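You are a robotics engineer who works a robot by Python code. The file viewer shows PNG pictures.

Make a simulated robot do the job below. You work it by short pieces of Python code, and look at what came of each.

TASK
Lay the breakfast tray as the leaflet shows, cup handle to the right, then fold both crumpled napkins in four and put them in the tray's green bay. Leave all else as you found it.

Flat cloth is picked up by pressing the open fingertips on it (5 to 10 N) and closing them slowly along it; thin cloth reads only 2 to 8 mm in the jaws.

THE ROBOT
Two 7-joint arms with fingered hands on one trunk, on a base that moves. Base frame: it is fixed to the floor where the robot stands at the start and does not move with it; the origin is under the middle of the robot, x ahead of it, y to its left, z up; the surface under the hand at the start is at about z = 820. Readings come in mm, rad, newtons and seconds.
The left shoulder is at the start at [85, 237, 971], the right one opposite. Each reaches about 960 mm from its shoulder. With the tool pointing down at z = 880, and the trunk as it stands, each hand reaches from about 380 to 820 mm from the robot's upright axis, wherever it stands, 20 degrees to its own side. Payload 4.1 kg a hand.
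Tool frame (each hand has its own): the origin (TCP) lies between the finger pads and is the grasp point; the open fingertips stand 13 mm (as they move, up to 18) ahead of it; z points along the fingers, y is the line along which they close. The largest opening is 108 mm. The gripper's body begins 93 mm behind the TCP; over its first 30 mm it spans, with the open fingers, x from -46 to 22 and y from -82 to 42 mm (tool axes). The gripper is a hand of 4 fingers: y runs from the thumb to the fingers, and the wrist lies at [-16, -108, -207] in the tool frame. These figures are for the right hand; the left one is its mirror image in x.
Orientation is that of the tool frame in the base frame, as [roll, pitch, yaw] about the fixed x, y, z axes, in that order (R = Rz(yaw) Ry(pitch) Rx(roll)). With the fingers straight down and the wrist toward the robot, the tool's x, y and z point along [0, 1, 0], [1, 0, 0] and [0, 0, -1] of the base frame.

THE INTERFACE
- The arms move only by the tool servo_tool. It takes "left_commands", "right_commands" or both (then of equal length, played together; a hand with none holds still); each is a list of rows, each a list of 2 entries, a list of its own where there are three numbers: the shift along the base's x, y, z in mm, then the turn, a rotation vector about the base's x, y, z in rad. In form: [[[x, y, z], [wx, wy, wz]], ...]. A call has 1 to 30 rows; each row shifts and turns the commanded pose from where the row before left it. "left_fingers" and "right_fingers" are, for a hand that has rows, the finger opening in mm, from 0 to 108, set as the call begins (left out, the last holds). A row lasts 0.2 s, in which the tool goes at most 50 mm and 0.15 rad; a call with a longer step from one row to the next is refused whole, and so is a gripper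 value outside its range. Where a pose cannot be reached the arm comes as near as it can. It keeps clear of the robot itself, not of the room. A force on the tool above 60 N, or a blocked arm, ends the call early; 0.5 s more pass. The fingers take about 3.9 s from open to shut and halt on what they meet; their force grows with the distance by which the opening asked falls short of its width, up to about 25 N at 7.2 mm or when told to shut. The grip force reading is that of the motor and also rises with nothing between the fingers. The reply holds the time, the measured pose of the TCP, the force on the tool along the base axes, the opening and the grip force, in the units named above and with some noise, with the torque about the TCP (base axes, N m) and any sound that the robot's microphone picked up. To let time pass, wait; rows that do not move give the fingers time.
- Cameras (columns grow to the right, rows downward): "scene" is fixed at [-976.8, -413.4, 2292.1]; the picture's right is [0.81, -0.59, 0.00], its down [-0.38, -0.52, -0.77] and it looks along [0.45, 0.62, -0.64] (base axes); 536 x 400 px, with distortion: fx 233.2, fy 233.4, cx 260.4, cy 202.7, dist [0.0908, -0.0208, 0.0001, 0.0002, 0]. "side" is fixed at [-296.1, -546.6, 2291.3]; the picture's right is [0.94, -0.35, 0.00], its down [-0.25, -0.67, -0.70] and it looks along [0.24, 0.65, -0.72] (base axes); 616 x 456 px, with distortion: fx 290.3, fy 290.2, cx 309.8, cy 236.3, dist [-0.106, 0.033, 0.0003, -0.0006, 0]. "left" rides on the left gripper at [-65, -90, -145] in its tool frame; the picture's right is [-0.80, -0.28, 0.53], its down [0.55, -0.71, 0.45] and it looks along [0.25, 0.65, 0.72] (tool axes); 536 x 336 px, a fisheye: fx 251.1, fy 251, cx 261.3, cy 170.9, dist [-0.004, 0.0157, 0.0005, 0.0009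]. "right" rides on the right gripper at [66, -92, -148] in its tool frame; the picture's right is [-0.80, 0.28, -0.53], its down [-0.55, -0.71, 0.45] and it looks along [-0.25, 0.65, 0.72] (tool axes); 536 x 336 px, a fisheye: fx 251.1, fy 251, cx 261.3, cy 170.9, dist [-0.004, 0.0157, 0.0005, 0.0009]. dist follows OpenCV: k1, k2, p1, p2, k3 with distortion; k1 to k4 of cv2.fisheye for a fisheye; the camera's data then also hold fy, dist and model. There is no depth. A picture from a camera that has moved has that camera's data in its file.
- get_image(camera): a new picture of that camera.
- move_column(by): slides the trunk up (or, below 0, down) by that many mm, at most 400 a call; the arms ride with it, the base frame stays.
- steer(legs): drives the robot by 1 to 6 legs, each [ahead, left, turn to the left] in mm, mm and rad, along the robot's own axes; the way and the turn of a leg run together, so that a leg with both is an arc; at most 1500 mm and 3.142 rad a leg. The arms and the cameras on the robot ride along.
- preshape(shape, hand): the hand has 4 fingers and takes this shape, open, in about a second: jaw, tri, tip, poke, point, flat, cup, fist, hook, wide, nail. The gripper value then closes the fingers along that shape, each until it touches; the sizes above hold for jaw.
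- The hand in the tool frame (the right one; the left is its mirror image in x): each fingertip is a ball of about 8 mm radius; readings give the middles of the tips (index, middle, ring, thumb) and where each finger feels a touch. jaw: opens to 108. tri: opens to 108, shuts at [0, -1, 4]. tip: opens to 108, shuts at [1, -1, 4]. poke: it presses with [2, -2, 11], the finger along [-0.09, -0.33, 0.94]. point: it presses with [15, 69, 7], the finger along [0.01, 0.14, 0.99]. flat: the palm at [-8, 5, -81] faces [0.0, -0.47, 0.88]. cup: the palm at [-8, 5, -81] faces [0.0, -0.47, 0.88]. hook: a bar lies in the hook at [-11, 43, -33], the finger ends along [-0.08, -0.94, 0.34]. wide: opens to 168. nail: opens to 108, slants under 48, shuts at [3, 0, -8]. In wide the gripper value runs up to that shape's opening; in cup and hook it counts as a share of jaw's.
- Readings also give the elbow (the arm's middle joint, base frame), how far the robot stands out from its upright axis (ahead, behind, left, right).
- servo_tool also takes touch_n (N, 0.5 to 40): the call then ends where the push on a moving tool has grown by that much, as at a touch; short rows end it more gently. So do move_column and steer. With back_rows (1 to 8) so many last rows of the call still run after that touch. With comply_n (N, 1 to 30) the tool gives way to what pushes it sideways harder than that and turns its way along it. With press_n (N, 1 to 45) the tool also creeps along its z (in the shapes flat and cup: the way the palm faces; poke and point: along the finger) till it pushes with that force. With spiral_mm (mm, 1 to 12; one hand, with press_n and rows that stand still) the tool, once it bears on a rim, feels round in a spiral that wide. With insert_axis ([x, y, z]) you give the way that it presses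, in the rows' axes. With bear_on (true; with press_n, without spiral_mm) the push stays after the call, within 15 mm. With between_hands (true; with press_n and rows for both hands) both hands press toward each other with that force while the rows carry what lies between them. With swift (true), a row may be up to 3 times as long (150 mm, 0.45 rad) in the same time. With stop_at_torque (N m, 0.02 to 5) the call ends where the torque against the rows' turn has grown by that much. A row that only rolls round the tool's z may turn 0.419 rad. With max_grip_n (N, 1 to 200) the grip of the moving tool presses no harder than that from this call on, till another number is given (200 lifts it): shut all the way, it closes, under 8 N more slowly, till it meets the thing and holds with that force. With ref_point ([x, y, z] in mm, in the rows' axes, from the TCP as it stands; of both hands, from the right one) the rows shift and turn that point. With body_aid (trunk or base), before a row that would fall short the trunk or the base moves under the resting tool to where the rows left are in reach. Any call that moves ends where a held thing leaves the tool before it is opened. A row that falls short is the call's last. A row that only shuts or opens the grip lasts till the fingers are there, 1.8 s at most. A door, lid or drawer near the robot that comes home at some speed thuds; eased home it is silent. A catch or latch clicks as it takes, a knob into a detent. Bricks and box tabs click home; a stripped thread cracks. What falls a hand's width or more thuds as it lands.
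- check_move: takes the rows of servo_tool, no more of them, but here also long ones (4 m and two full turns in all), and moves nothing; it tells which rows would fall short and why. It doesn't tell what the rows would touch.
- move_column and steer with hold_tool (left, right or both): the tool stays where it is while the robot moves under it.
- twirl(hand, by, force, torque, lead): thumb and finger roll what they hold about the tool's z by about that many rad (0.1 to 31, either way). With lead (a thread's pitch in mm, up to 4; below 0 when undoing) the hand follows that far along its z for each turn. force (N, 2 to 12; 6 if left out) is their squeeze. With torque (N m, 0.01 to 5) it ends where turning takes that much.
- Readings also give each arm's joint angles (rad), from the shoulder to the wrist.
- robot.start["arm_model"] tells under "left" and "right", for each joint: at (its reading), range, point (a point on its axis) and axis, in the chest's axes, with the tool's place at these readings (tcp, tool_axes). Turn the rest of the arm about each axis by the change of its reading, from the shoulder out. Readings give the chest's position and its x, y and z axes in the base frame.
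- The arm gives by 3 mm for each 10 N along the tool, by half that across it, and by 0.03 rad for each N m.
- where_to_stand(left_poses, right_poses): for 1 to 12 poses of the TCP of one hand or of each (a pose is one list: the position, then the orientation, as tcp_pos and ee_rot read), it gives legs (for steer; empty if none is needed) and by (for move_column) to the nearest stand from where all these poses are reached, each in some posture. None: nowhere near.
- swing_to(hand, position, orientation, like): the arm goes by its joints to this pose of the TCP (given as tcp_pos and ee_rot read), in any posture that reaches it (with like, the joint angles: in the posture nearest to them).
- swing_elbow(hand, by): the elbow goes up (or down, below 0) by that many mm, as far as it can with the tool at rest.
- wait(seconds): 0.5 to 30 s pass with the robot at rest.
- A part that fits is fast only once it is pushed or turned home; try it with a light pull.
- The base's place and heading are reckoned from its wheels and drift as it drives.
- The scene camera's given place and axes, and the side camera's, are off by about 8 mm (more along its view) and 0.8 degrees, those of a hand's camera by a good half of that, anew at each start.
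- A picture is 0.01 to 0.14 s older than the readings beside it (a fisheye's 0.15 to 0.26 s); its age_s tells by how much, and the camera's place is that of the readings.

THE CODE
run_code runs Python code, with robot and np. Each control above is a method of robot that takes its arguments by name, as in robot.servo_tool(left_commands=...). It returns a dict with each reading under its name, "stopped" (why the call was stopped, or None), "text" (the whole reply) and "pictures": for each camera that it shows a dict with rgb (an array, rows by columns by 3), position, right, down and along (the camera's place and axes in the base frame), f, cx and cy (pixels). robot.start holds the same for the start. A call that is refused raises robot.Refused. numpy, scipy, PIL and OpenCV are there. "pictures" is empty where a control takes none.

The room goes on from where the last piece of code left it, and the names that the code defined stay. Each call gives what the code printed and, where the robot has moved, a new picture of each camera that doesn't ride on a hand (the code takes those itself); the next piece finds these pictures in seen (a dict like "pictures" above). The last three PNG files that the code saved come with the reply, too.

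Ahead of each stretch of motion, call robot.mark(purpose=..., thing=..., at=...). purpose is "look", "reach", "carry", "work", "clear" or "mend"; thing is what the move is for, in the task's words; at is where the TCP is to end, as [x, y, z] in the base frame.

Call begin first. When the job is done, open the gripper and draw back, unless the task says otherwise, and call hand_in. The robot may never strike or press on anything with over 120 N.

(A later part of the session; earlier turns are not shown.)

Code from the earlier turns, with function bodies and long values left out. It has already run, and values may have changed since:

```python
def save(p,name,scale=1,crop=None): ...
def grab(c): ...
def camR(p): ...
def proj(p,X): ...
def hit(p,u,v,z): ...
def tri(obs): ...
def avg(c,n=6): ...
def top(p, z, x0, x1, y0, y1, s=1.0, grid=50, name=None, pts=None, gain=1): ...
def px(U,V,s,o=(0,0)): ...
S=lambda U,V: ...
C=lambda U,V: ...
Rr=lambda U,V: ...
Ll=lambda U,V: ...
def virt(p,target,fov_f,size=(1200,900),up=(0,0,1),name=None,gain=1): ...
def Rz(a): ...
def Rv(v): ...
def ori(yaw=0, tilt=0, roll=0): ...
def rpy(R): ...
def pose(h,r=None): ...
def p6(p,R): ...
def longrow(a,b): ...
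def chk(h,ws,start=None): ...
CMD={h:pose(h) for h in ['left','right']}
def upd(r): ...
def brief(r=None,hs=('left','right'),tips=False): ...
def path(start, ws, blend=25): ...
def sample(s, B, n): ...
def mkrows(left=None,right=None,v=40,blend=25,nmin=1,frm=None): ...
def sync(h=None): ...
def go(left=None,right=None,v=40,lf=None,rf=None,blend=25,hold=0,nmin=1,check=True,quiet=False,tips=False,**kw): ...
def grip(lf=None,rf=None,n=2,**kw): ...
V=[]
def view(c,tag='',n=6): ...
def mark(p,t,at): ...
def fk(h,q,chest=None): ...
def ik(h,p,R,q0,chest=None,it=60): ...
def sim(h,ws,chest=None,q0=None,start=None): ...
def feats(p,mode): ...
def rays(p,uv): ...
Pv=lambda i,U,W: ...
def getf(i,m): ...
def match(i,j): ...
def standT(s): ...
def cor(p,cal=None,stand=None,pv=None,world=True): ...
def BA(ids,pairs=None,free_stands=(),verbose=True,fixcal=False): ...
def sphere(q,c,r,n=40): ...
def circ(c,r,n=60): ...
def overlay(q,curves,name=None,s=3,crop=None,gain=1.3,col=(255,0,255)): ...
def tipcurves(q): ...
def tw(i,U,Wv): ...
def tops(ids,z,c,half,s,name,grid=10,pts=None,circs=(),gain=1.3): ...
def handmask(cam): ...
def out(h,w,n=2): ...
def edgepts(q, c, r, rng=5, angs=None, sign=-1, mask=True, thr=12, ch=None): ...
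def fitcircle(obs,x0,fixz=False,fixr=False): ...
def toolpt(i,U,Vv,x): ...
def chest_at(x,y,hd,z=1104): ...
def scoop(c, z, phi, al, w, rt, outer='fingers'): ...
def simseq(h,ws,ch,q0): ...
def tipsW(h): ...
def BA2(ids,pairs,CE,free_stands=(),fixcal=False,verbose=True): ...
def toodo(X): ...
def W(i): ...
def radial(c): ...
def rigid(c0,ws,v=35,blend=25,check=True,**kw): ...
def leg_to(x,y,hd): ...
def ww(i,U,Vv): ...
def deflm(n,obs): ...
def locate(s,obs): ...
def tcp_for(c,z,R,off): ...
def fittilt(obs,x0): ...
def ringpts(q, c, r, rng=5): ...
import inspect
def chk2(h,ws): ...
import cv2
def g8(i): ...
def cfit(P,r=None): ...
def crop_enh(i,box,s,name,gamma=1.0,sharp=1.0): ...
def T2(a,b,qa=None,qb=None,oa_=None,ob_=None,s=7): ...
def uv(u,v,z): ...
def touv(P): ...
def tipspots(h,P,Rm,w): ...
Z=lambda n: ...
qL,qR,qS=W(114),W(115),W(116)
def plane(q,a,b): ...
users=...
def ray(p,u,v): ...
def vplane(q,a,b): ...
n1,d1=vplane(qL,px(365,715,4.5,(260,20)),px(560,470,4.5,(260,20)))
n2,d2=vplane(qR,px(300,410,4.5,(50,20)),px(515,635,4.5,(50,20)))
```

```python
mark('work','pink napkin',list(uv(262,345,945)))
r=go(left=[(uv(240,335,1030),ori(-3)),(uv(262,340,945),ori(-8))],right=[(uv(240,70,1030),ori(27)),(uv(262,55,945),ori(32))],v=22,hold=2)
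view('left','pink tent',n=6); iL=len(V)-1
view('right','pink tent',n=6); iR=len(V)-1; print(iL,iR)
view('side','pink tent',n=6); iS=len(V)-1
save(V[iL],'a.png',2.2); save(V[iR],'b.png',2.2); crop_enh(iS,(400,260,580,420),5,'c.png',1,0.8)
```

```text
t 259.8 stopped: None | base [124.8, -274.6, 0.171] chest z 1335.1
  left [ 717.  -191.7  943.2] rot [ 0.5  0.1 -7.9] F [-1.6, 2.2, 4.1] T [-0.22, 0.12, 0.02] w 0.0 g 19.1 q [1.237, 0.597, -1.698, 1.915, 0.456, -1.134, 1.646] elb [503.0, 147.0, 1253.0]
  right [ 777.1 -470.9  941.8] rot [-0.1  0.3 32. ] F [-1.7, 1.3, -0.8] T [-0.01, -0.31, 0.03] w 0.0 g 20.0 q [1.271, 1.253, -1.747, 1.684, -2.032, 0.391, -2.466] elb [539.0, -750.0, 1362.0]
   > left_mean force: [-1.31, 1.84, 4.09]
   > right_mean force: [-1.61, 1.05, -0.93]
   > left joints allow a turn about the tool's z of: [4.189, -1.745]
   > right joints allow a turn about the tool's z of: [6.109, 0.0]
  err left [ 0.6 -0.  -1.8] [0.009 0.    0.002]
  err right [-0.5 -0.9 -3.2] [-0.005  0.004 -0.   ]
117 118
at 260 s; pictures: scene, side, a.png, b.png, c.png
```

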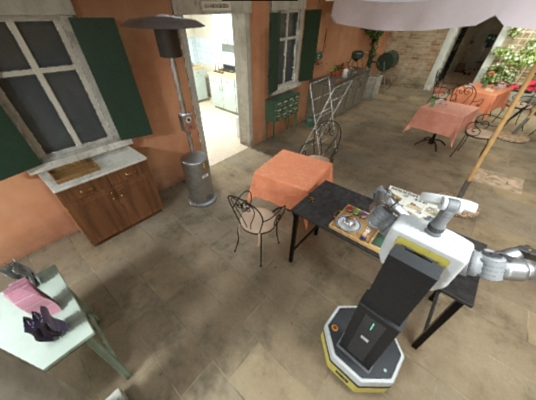

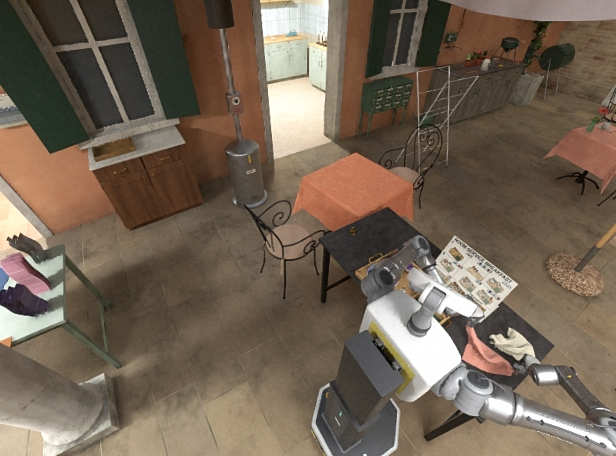

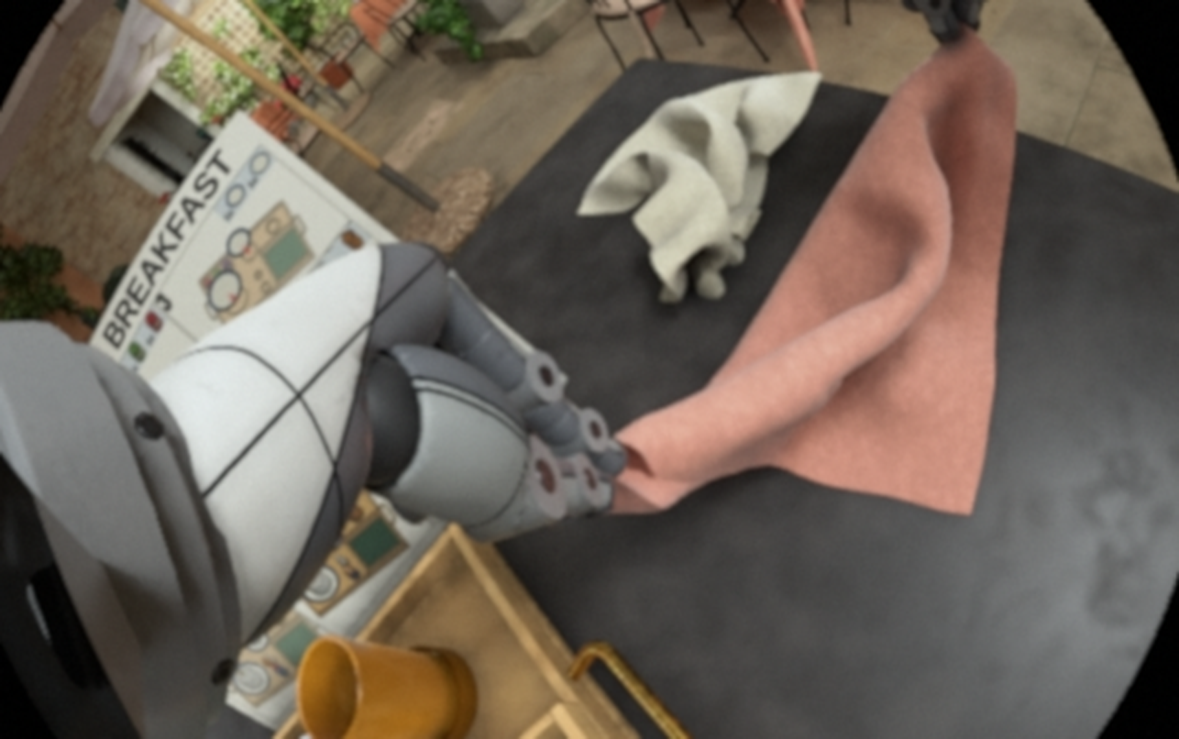

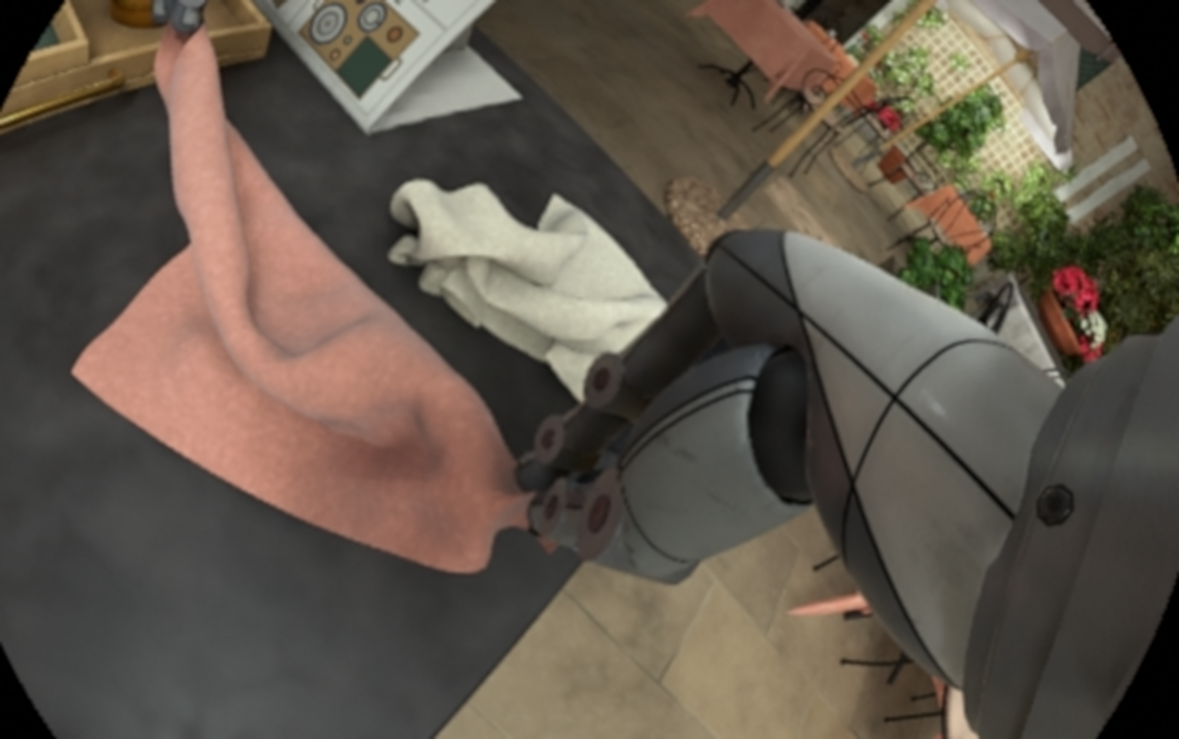

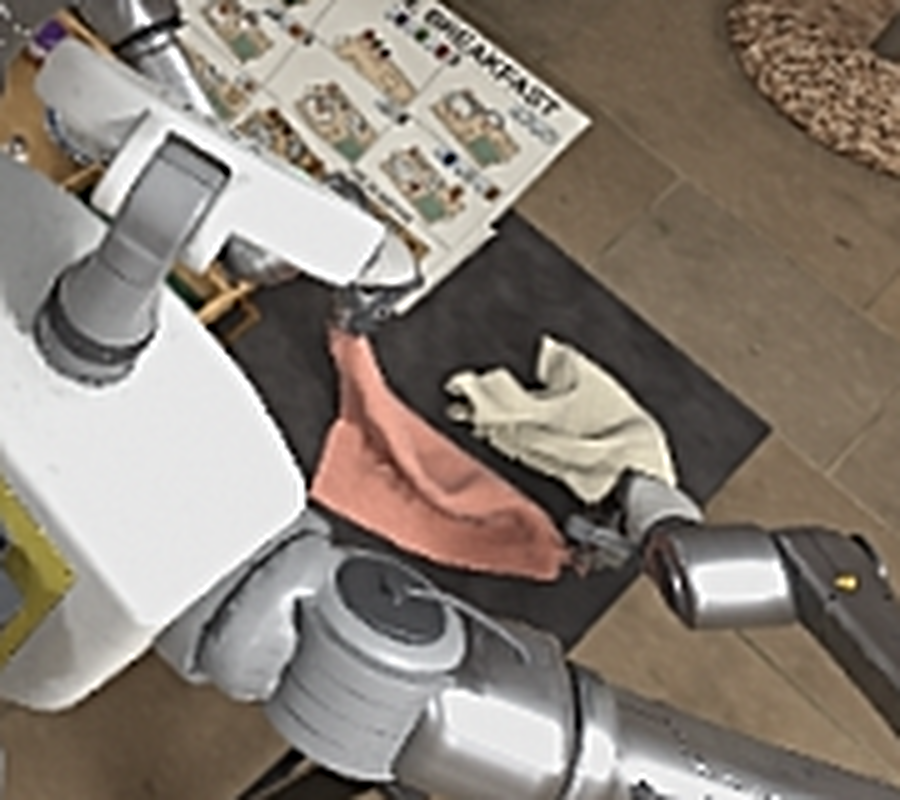

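```python
qL,qR=W(117),W(118)
Cc,res=tri([(qL,*px(972,515,2.2)),(qR,*px(71,373,2.2))]); print(np.round(Cc,1),res,touv(Cc))
eA=hit(qL,*px(880,494,2.2),824); eB=hit(qL,*px(994,390,2.2),824); eB2=hit(qR,*px(180,452,2.2),824)
for e_ in (eA,eB,eB2): print(np.round(e_,1),np.degrees(np.arctan2(*(e_-Cc)[1::-1])).round(1))
top(qL,824,560,860,-480,-180,s=3,grid=50,name='a.png',gain=1.2)
top(qR,824,560,860,-480,-180,s=3,grid=50,name='b.png',gain=1.2)
```

```text
[ 634.9 -308.4  820.3] [array([-0.6, -0.4]), array([-0.5,  0.4])] [157.3 243.5 820.3]
[ 673.1 -281.2  824. ] 35.5
[ 669.9 -360.7  824. ] -56.2
[ 677.3 -369.4  824. ] -55.1
at 260 s; pictures: a.png, b.png
```

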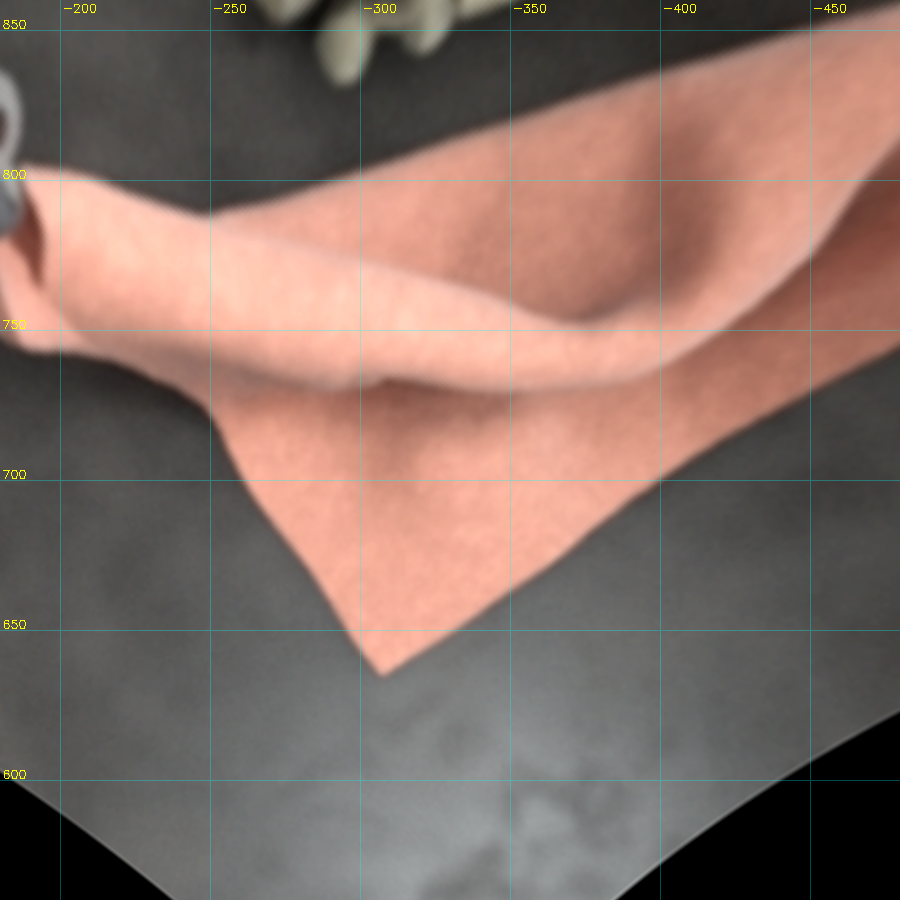

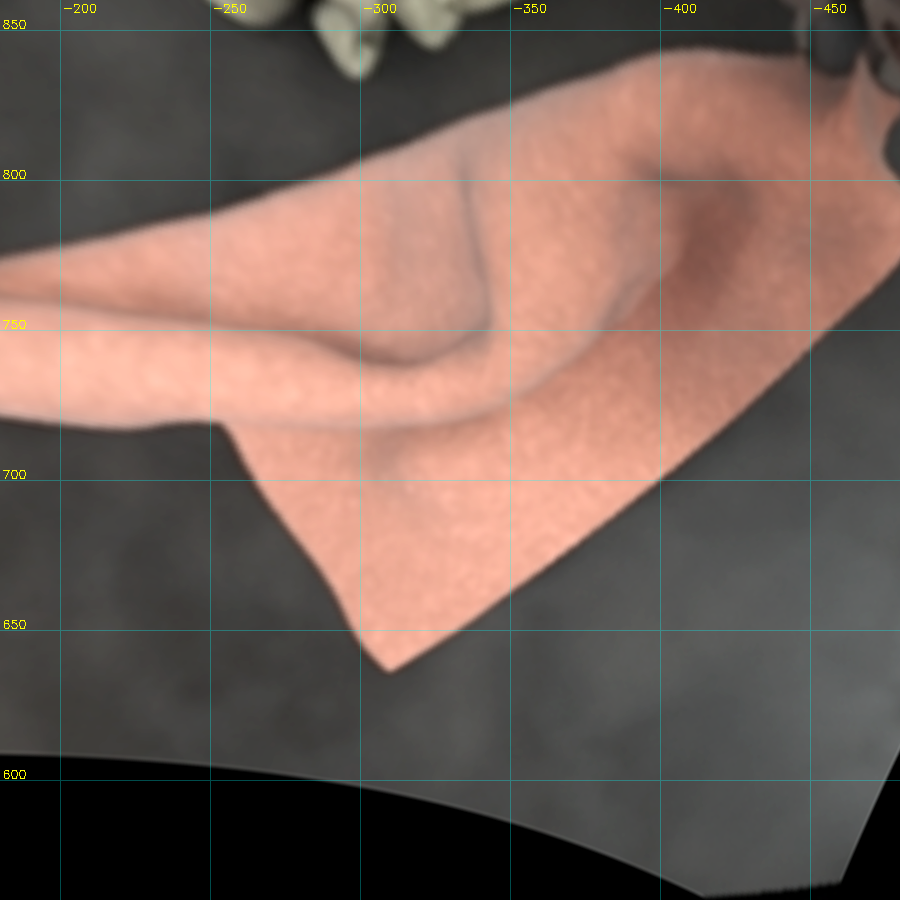

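```python
RC=ori(-2)
print(chk2('right',[(uv(258,50,880),ori(30)),(uv(215,110,925),ori(18)),(np.array([664.5,-313,885.]),RC),(np.array([664.5,-313,833.]),RC)]))
r=go(right=[(uv(258,50,880),ori(30))],v=25)
mark('reach','pink napkin',[664.5,-313,833])
r=out('right',30,2)
r=go(right=[(uv(235,75,925),ori(24)),(np.array([664,-325,895.]),RC),(np.array([664.5,-313,870.]),RC)],v=28,tips=True)
view('left','pink C',n=6); iL=len(V)-1
view('right','pink C',n=6); iR=len(V)-1; print(iL,iR)
sp=tipspots('right',np.array([664.5,-313,832.]),RC,30)
cs=[circ(np.array([s_[0],s_[1],822]),7,24) for s_ in sp]
overlay(W(iL),cs,name='a.png',s=3,crop=(200,20,536,336),gain=1.1)
overlay(W(iR),cs,name='b.png',s=3,crop=(20,20,420,336),gain=1.1)
```

```text
every row is in reach
t 261.3 stopped: None | base [124.8, -274.6, 0.171] chest z 1335.1
  right [ 774.  -476.7  876.9] rot [-0.1  0.4 30.1] F [-0.6, 1.7, -0.7] T [-0.13, -0.08, -0.01] w 0.0 g 19.9 q [1.114, 1.176, -1.665, 1.606, -2.215, 0.382, -2.34] elb [542.0, -744.0, 1312.0]
   > right joints allow a turn about the tool's z of: [6.283, 0.0]
  err right [-0.7 -0.9 -3.1] [-0.005  0.005  0.002]
t 265.5 stopped: None | base [124.8, -274.6, 0.171] chest z 1336.5
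  right [ 663.9 -313.9  867.3] rot [-0.1  0.2 -1.9] F [-1.8, 1.5, 1.1] T [-0.03, -0.27, -0.08] w 29.7 g 0.1 q [0.948, 0.77, -1.377, 1.955, -2.726, 1.435, -1.426] elb [575.0, -639.0, 1195.0]
    tips [[10.1, 23.0, 4.2], [-9.3, 22.7, 4.0], [-27.5, -7.3, -58.8], [-0.6, -22.8, 3.0]]
   > right joints allow a turn about the tool's z of: [0.175, -2.443]
  err right [-0.6 -0.9 -2.7] [-0.002  0.004  0.002]
120 121
at 266 s; pictures: scene, side, a.png, b.png
```

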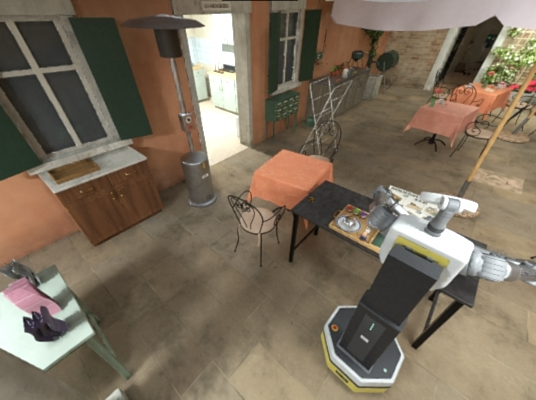

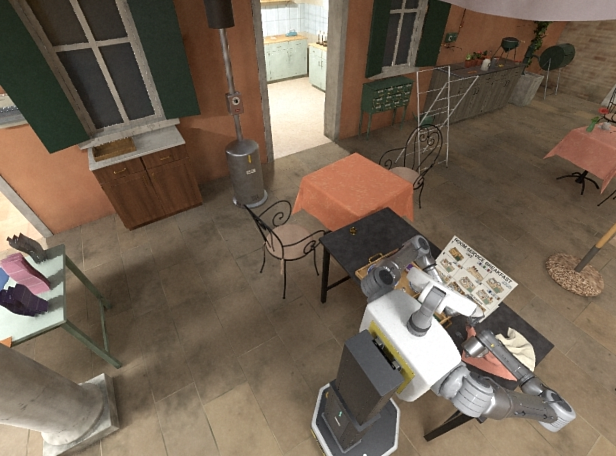

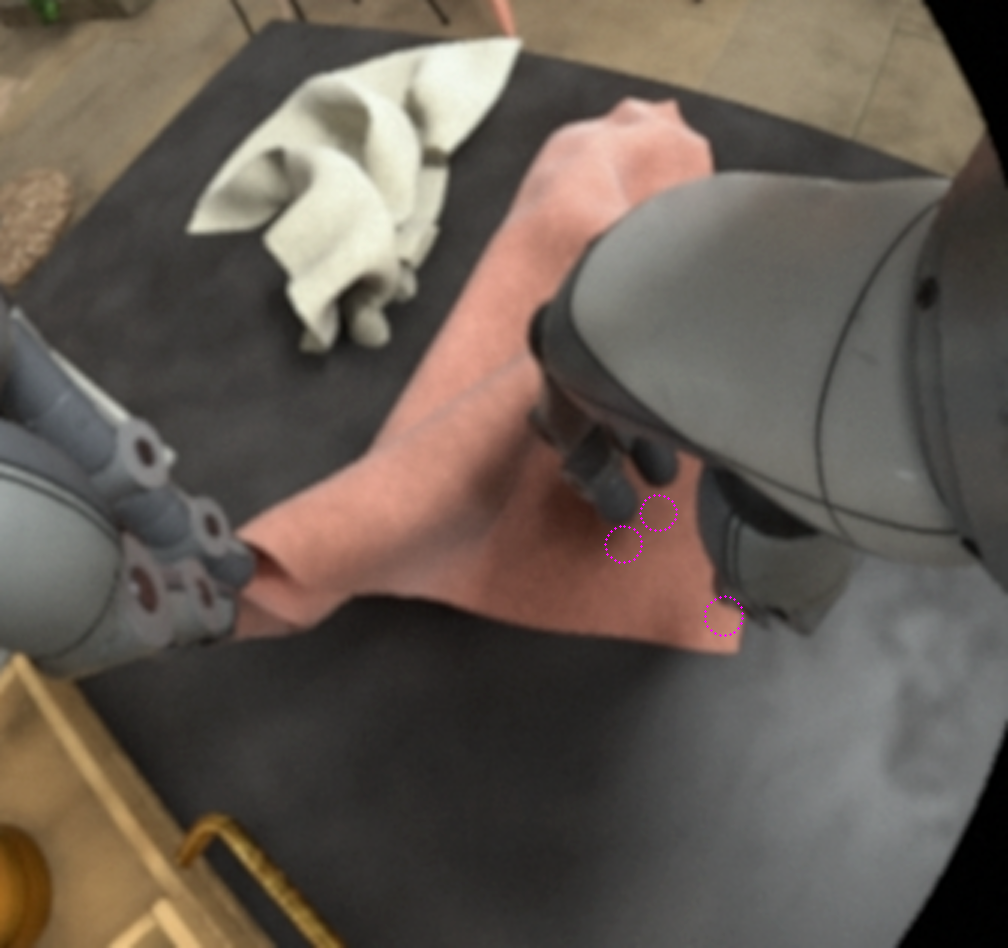

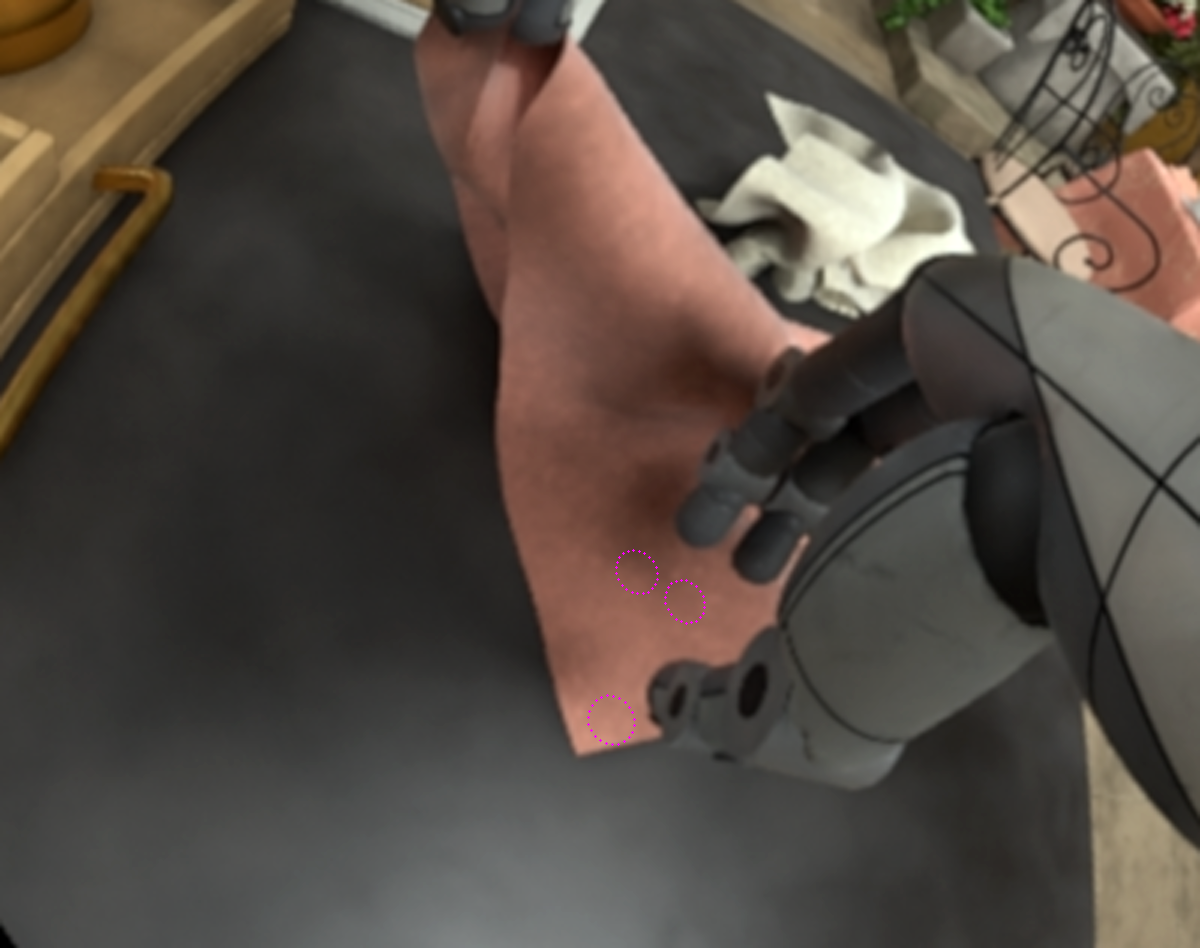

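```python
Cc,res=tri([(W(120),*px(738,654,3,(200,20))),(W(121),*px(577,755,3,(20,20)))]); print(np.round(Cc,1),res)
tg=np.array([Cc[0]+28.5,Cc[1]-3.0,838.]); print(tg)
def pinch(hs,press=6,g=20,n0=4):
    kw={h+'_commands':Z(n0) for h in hs}
    r=robot.servo_tool(**kw,press_n=press); upd(r); brief(r,hs)
    kw={h+'_commands':Z(6) for h in hs}; kw.update({h+'_fingers':0 for h in hs})
    r=robot.servo_tool(**kw,press_n=press,max_grip_n=g); upd(r); brief(r,hs,True)
    for h in hs: sync(h)
    return r
r=go(right=[(tg,RC)],v=14)
mark('work','pink napkin',list(tg))
r=pinch(['right'])
view('left','pink C pinched',n=6); iL=len(V)-1
view('right','pink C pinched',n=6); iR=len(V)-1; print(iL,iR)
crop_enh(iR,(120,120,320,300),5,'b.png',1,0.8)
```

```text
[ 627.9 -308.4  821.5] [array([-0.1,  0. ]), array([0.1, 0.1])]
[ 656.42725167 -311.37403527  838.        ]
t 267.0 stopped: None | base [124.8, -274.6, 0.171] chest z 1336.5
  right [ 656.1 -311.7  835.1] rot [-0.1  0.2 -1.9] F [0.4, 1.8, 0.4] T [-0.21, 0.08, 0.06] w 29.7 g 0.0 q [0.908, 0.733, -1.408, 1.906, -2.786, 1.407, -1.405] elb [568.0, -633.0, 1176.0]
   > right joints allow a turn about the tool's z of: [0.349, -2.443]
  err right [-0.3 -0.3 -2.9] [-0.002  0.004  0.002]
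t 268.3 stopped: None | base [124.8, -274.6, 0.171] chest z 1336.6
  right [ 656.4 -311.9  833.2] rot [-0.1 -0.  -1.9] F [-0.7, 0.6, 6.5] T [-0.19, 0.02, 0.08] w 30.1 g 0.1 q [0.904, 0.731, -1.41, 1.901, -2.791, 1.401, -1.403] elb [568.0, -632.0, 1174.0]
   > left_mean force: [-1.64, 1.84, 4.6]
   > right_mean force: [-0.23, 0.97, 4.43]
   > right_touch: [-, -, -, [2.4, -27.2, 12.6]]
   > right joints allow a turn about the tool's z of: [0.349, -2.443]
t 271.9 stopped: None | base [124.8, -274.6, 0.171] chest z 1336.6
  right [ 656.1 -311.7  833.3] rot [ 0.  -0.  -1.9] F [-0.2, 1.4, 4.9] T [-0.29, -0.03, 0.01] w 0.0 g 20.1 q [0.904, 0.731, -1.41, 1.902, -2.793, 1.403, -1.401] elb [568.0, -632.0, 1174.0]
    tips [[13.1, 2.9, 5.7], [-10.9, -10.5, -0.6], [-27.3, -5.4, -71.3], [3.8, 0.6, 2.0]]
   > left_mean force: [-0.92, 1.5, 4.15]
   > right_mean force: [-0.3, 1.51, 4.95]
   > right joints allow a turn about the tool's z of: [0.349, -2.443]
122 123
at 273 s; pictures: scene, side, b.png
```

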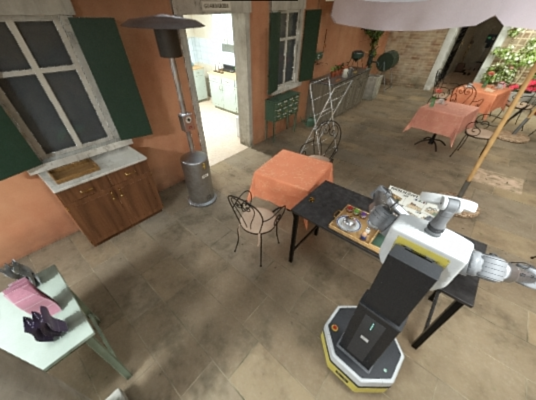

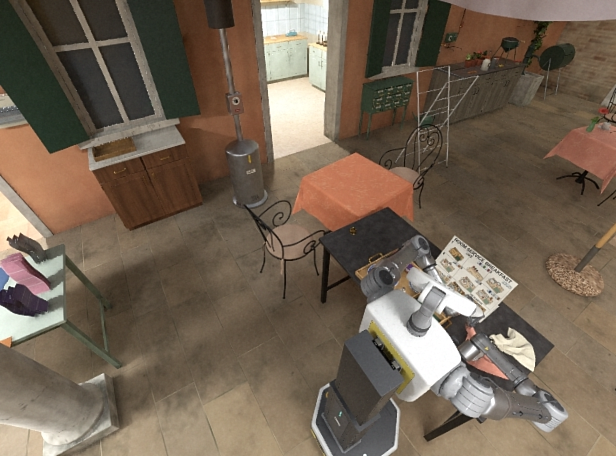

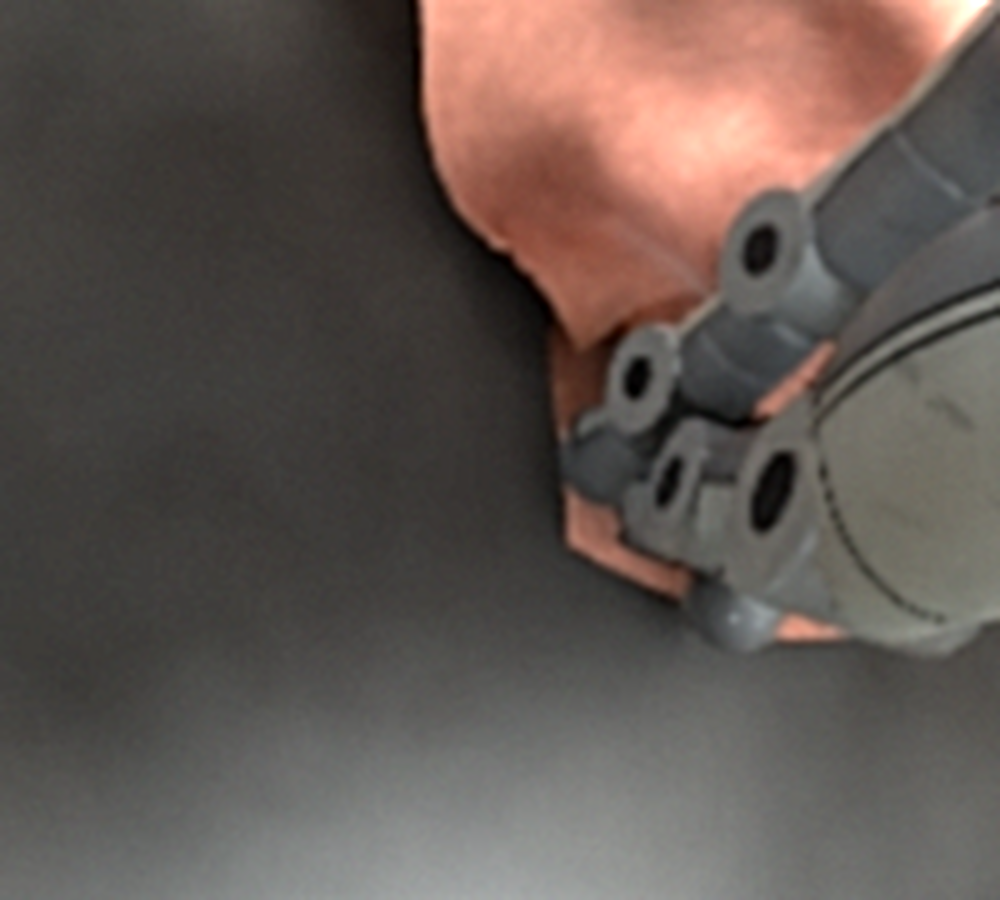

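```python
PR,RR=CMD['right']
r=go(right=[(PR+[0,0,28],RR)],v=12,tips=True)
view('left','pink C test',n=6); iL=len(V)-1
view('right','pink C test',n=6); iR=len(V)-1; print(iL,iR)
crop_enh(iR,(120,120,320,300),5,'b.png',1,0.8)
crop_enh(iL,(320,120,520,300),5,'a.png',1,0.8)
```

```text
t 276.6 stopped: None | base [124.8, -274.6, 0.171] chest z 1336.5
  right [ 656.  -312.3  859.4] rot [-0.1  0.1 -1.9] F [1.0, 0.9, -2.5] T [-0.1, -0.12, -0.03] w 0.0 g 2.8 q [0.937, 0.757, -1.393, 1.957, -2.745, 1.442, -1.407] elb [573.0, -637.0, 1189.0]
    tips [[11.1, 6.7, 5.0], [-9.8, -3.0, 0.9], [-27.8, -7.7, -62.4], [1.7, -2.7, 2.3]]
   > right joints allow a turn about the tool's z of: [0.175, -2.443]
  err right [-0.1 -0.6 -1.9] [-0.002  0.002 -0.   ]
124 125
at 277 s; pictures: scene, side, b.png, a.png
```

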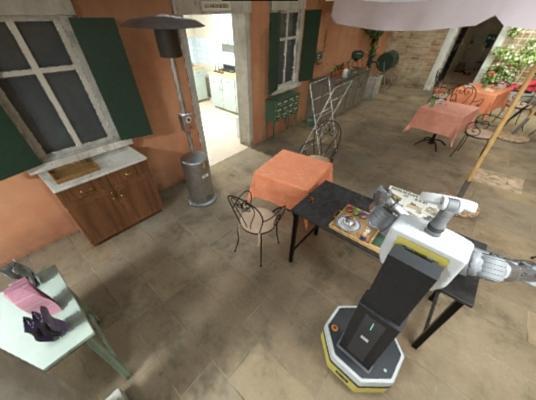

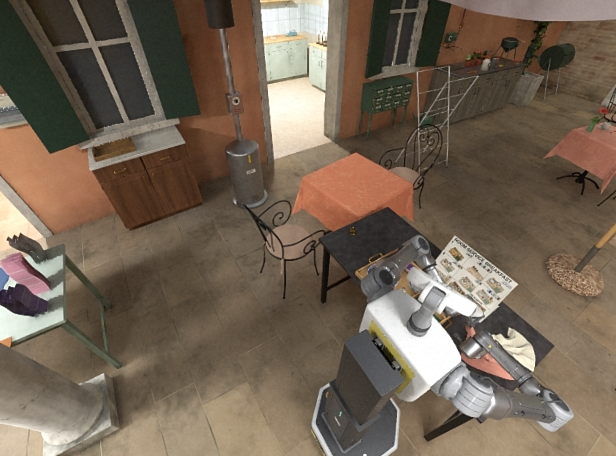

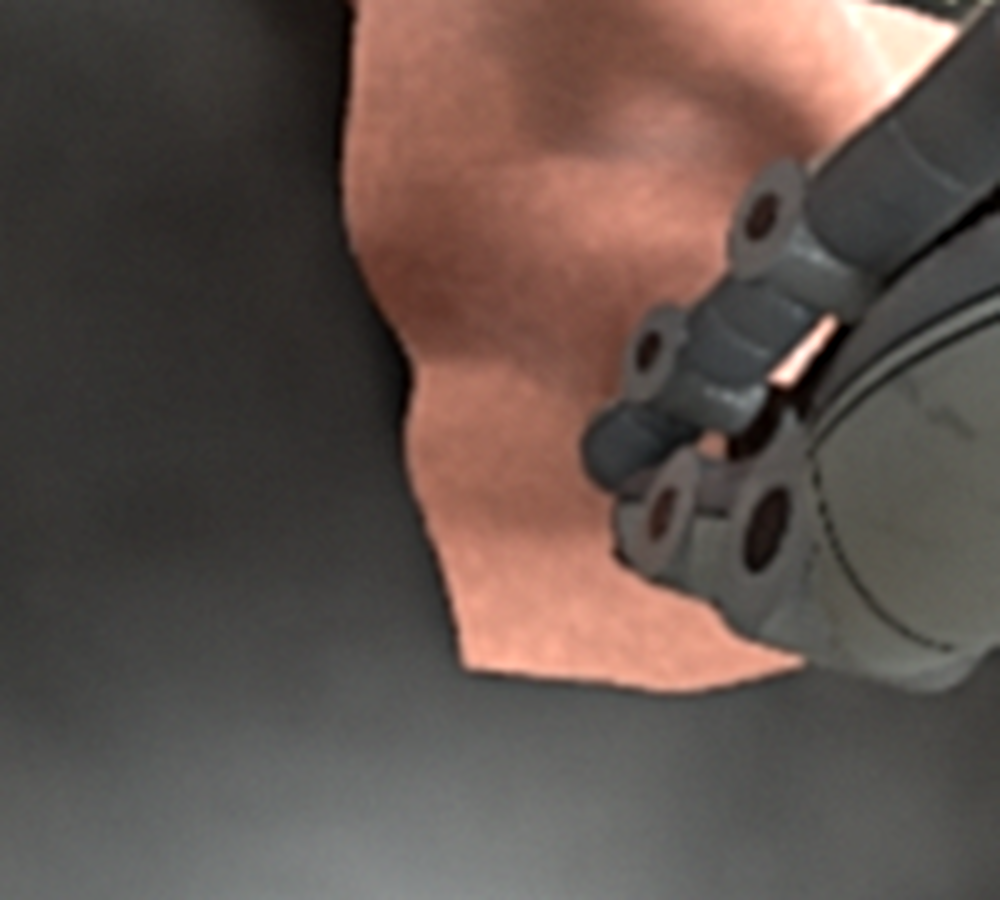

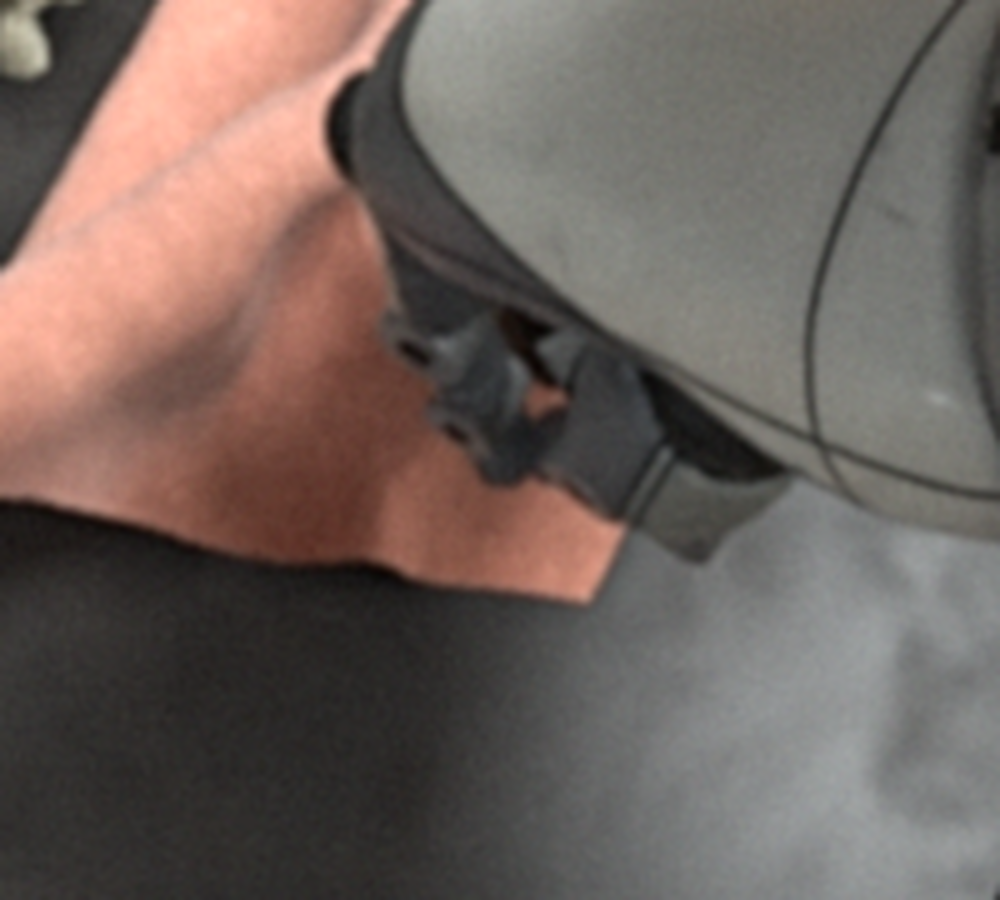

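```python
qL,qR=W(124),W(125)
Cc,res=tri([(qL,*px(590,604,5,(320,120))),(qR,*px(463,667,5,(120,120)))]); print(np.round(Cc,1),res)
for e_ in (hit(qR,*px(412,480,5,(120,120)),823),hit(qR,*px(680,693,5,(120,120)),823)): print(np.round(e_,1),np.degrees(np.arctan2(*(e_-Cc)[1::-1])).round(1))
mark('mend','pink napkin',[Cc[0]+37,Cc[1]-8,833])
RC=ori(-10,-1.5)
d_=np.array([np.cos(np.radians(-14)),np.sin(np.radians(-14))])
tg=np.array([*(Cc[:2]+38*d_),837.]); print(tg)
r=go(right=[(np.array([tg[0],tg[1],856.]),RC)],v=5,rf=42,nmin=6)
r=go(right=[(tg,RC)],v=12)
r=robot.servo_tool(right_commands=Z(6),press_n=9); upd(r); brief(r,['right'],True)
view('right','pink C press',n=6); iR=len(V)-1; print(iR)
crop_enh(iR,(120,120,320,300),5,'b.png',1,0.8)
```

```text
[ 632.1 -299.8  820.4] [array([-0.5,  0.3]), array([0.6, 0.5])]
[ 655.9 -278.8  823. ] 41.6
[ 644.4 -335.9  823. ] -71.2
[ 668.99314855 -309.03894872  837.        ]
t 279.3 stopped: None | base [124.8, -274.6, 0.171] chest z 1336.5
  right [ 668.3 -308.7  854. ] rot [ 0.   1.7 -9.8] F [-1.7, 2.0, -0.4] T [-0.33, -0.35, -0.2] w 42.4 g 0.1 q [0.93, 0.714, -1.354, 1.876, -2.7, 1.494, -1.351] elb [575.0, -623.0, 1180.0]
   > right joints allow a turn about the tool's z of: [0.0, -2.618]
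  err right [-0.7  0.3 -2. ] [0.001 0.003 0.004]
t 280.6 stopped: None | base [124.8, -274.6, 0.171] chest z 1336.6
  right [ 668.4 -308.5  835.1] rot [ 0.   1.6 -9.8] F [-0.6, 0.7, 1.8] T [-0.16, -0.15, -0.05] w 42.4 g 0.0 q [0.911, 0.696, -1.372, 1.836, -2.73, 1.464, -1.346] elb [571.0, -619.0, 1171.0]
   > right joints allow a turn about the tool's z of: [0.0, -2.618]
  err right [-0.6  0.5 -1.9] [0.    0.001 0.004]
t 282.3 stopped: None | base [124.8, -274.6, 0.171] chest z 1336.6
  right [ 668.8 -308.7  834.2] rot [ 0.1  1.2 -9.8] F [-0.1, 0.8, 8.4] T [-0.16, -0.35, -0.15] w 43.0 g 0.0 q [0.909, 0.695, -1.374, 1.836, -2.74, 1.463, -1.34] elb [571.0, -619.0, 1170.0]
    tips [[10.2, 27.9, 3.7], [-9.2, 28.3, 4.6], [-26.4, -9.6, -60.3], [-2.6, -28.5, 3.1]]
   > left_mean force: [-1.93, 1.51, 3.95]
   > right_mean force: [0.22, 0.97, 7.13]
   > right joints allow a turn about the tool's z of: [0.0, -2.618]
126
at 283 s; pictures: scene, side, b.png
```

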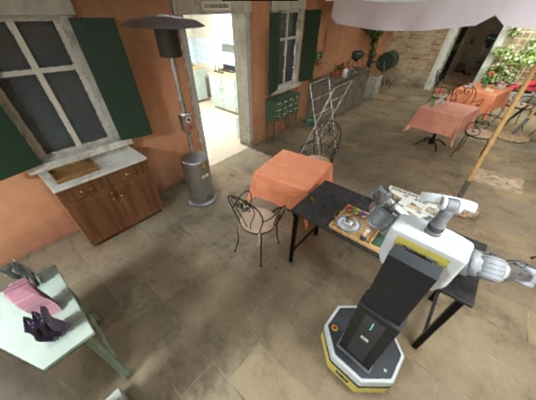

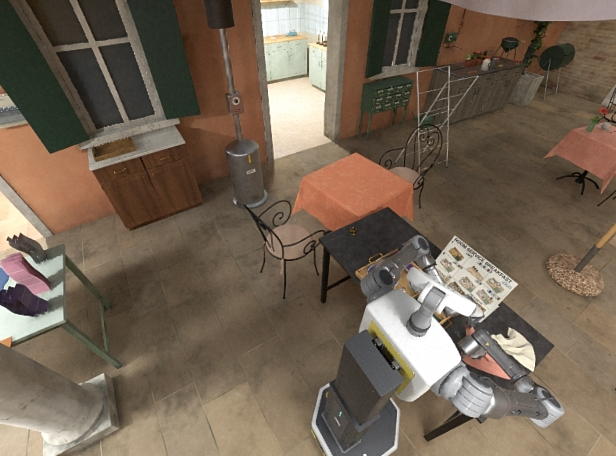

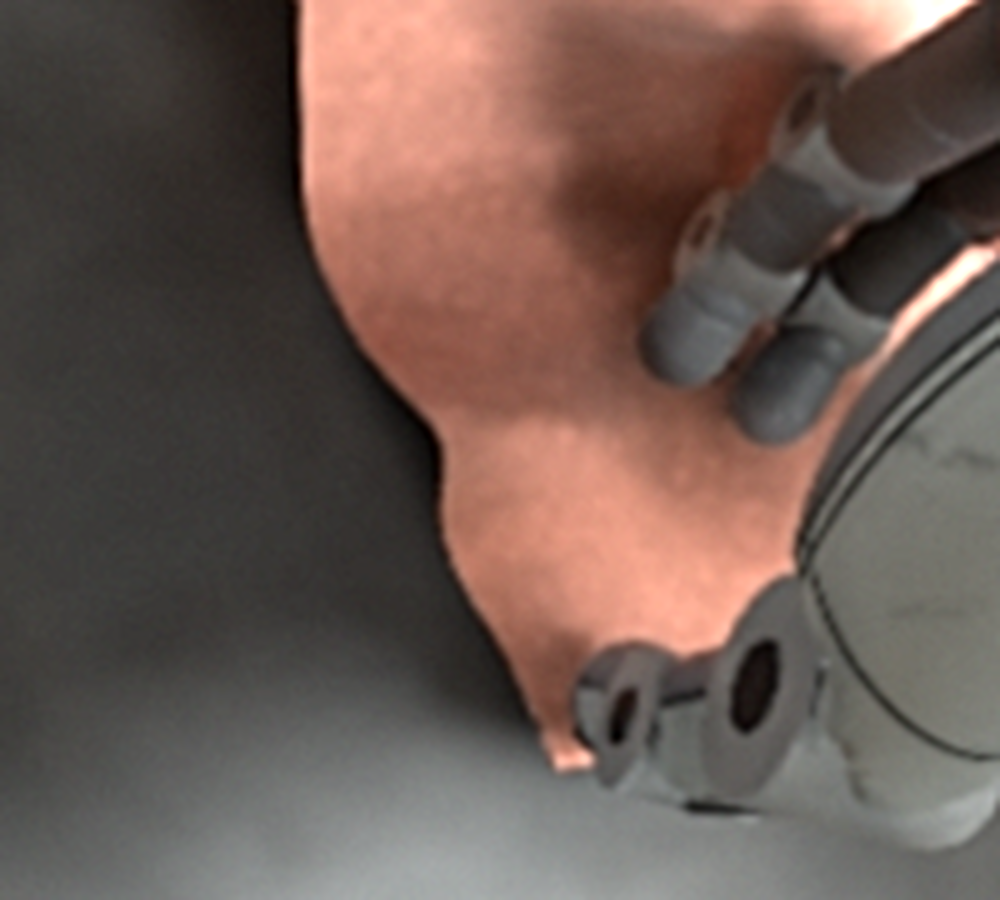

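```python
r=robot.servo_tool(right_commands=Z(8),right_fingers=0,press_n=9,max_grip_n=7.5); upd(r); brief(r,['right'],True)
view('right','pink C pinched',n=6); iR=len(V)-1; print(iR)
view('left','pink C pinched',n=6); iL=len(V)-1
crop_enh(iR,(120,120,320,300),5,'b.png',1,0.8)
crop_enh(iL,(320,120,520,300),5,'a.png',1,0.8)
```

```text
t 286.1 stopped: None | base [124.8, -274.6, 0.171] chest z 1336.6
  right [ 667.8 -308.5  833.4] rot [ 0.1  1.7 -9.8] F [-2.0, -0.1, 10.1] T [-0.02, -0.13, -0.14] w 0.0 g 7.5 q [0.908, 0.695, -1.372, 1.833, -2.731, 1.457, -1.344] elb [571.0, -619.0, 1170.0]
    tips [[11.1, 1.1, 4.6], [-9.9, -1.3, 4.0], [-27.3, -6.0, -69.9], [0.4, -5.9, 3.5]]
   > left_mean force: [-1.94, 1.5, 3.99]
   > right_mean force: [-1.49, -0.1, 9.06]
   > right joints allow a turn about the tool's z of: [0.0, -2.618]
127
at 286 s; pictures: scene, side, b.png, a.png
```

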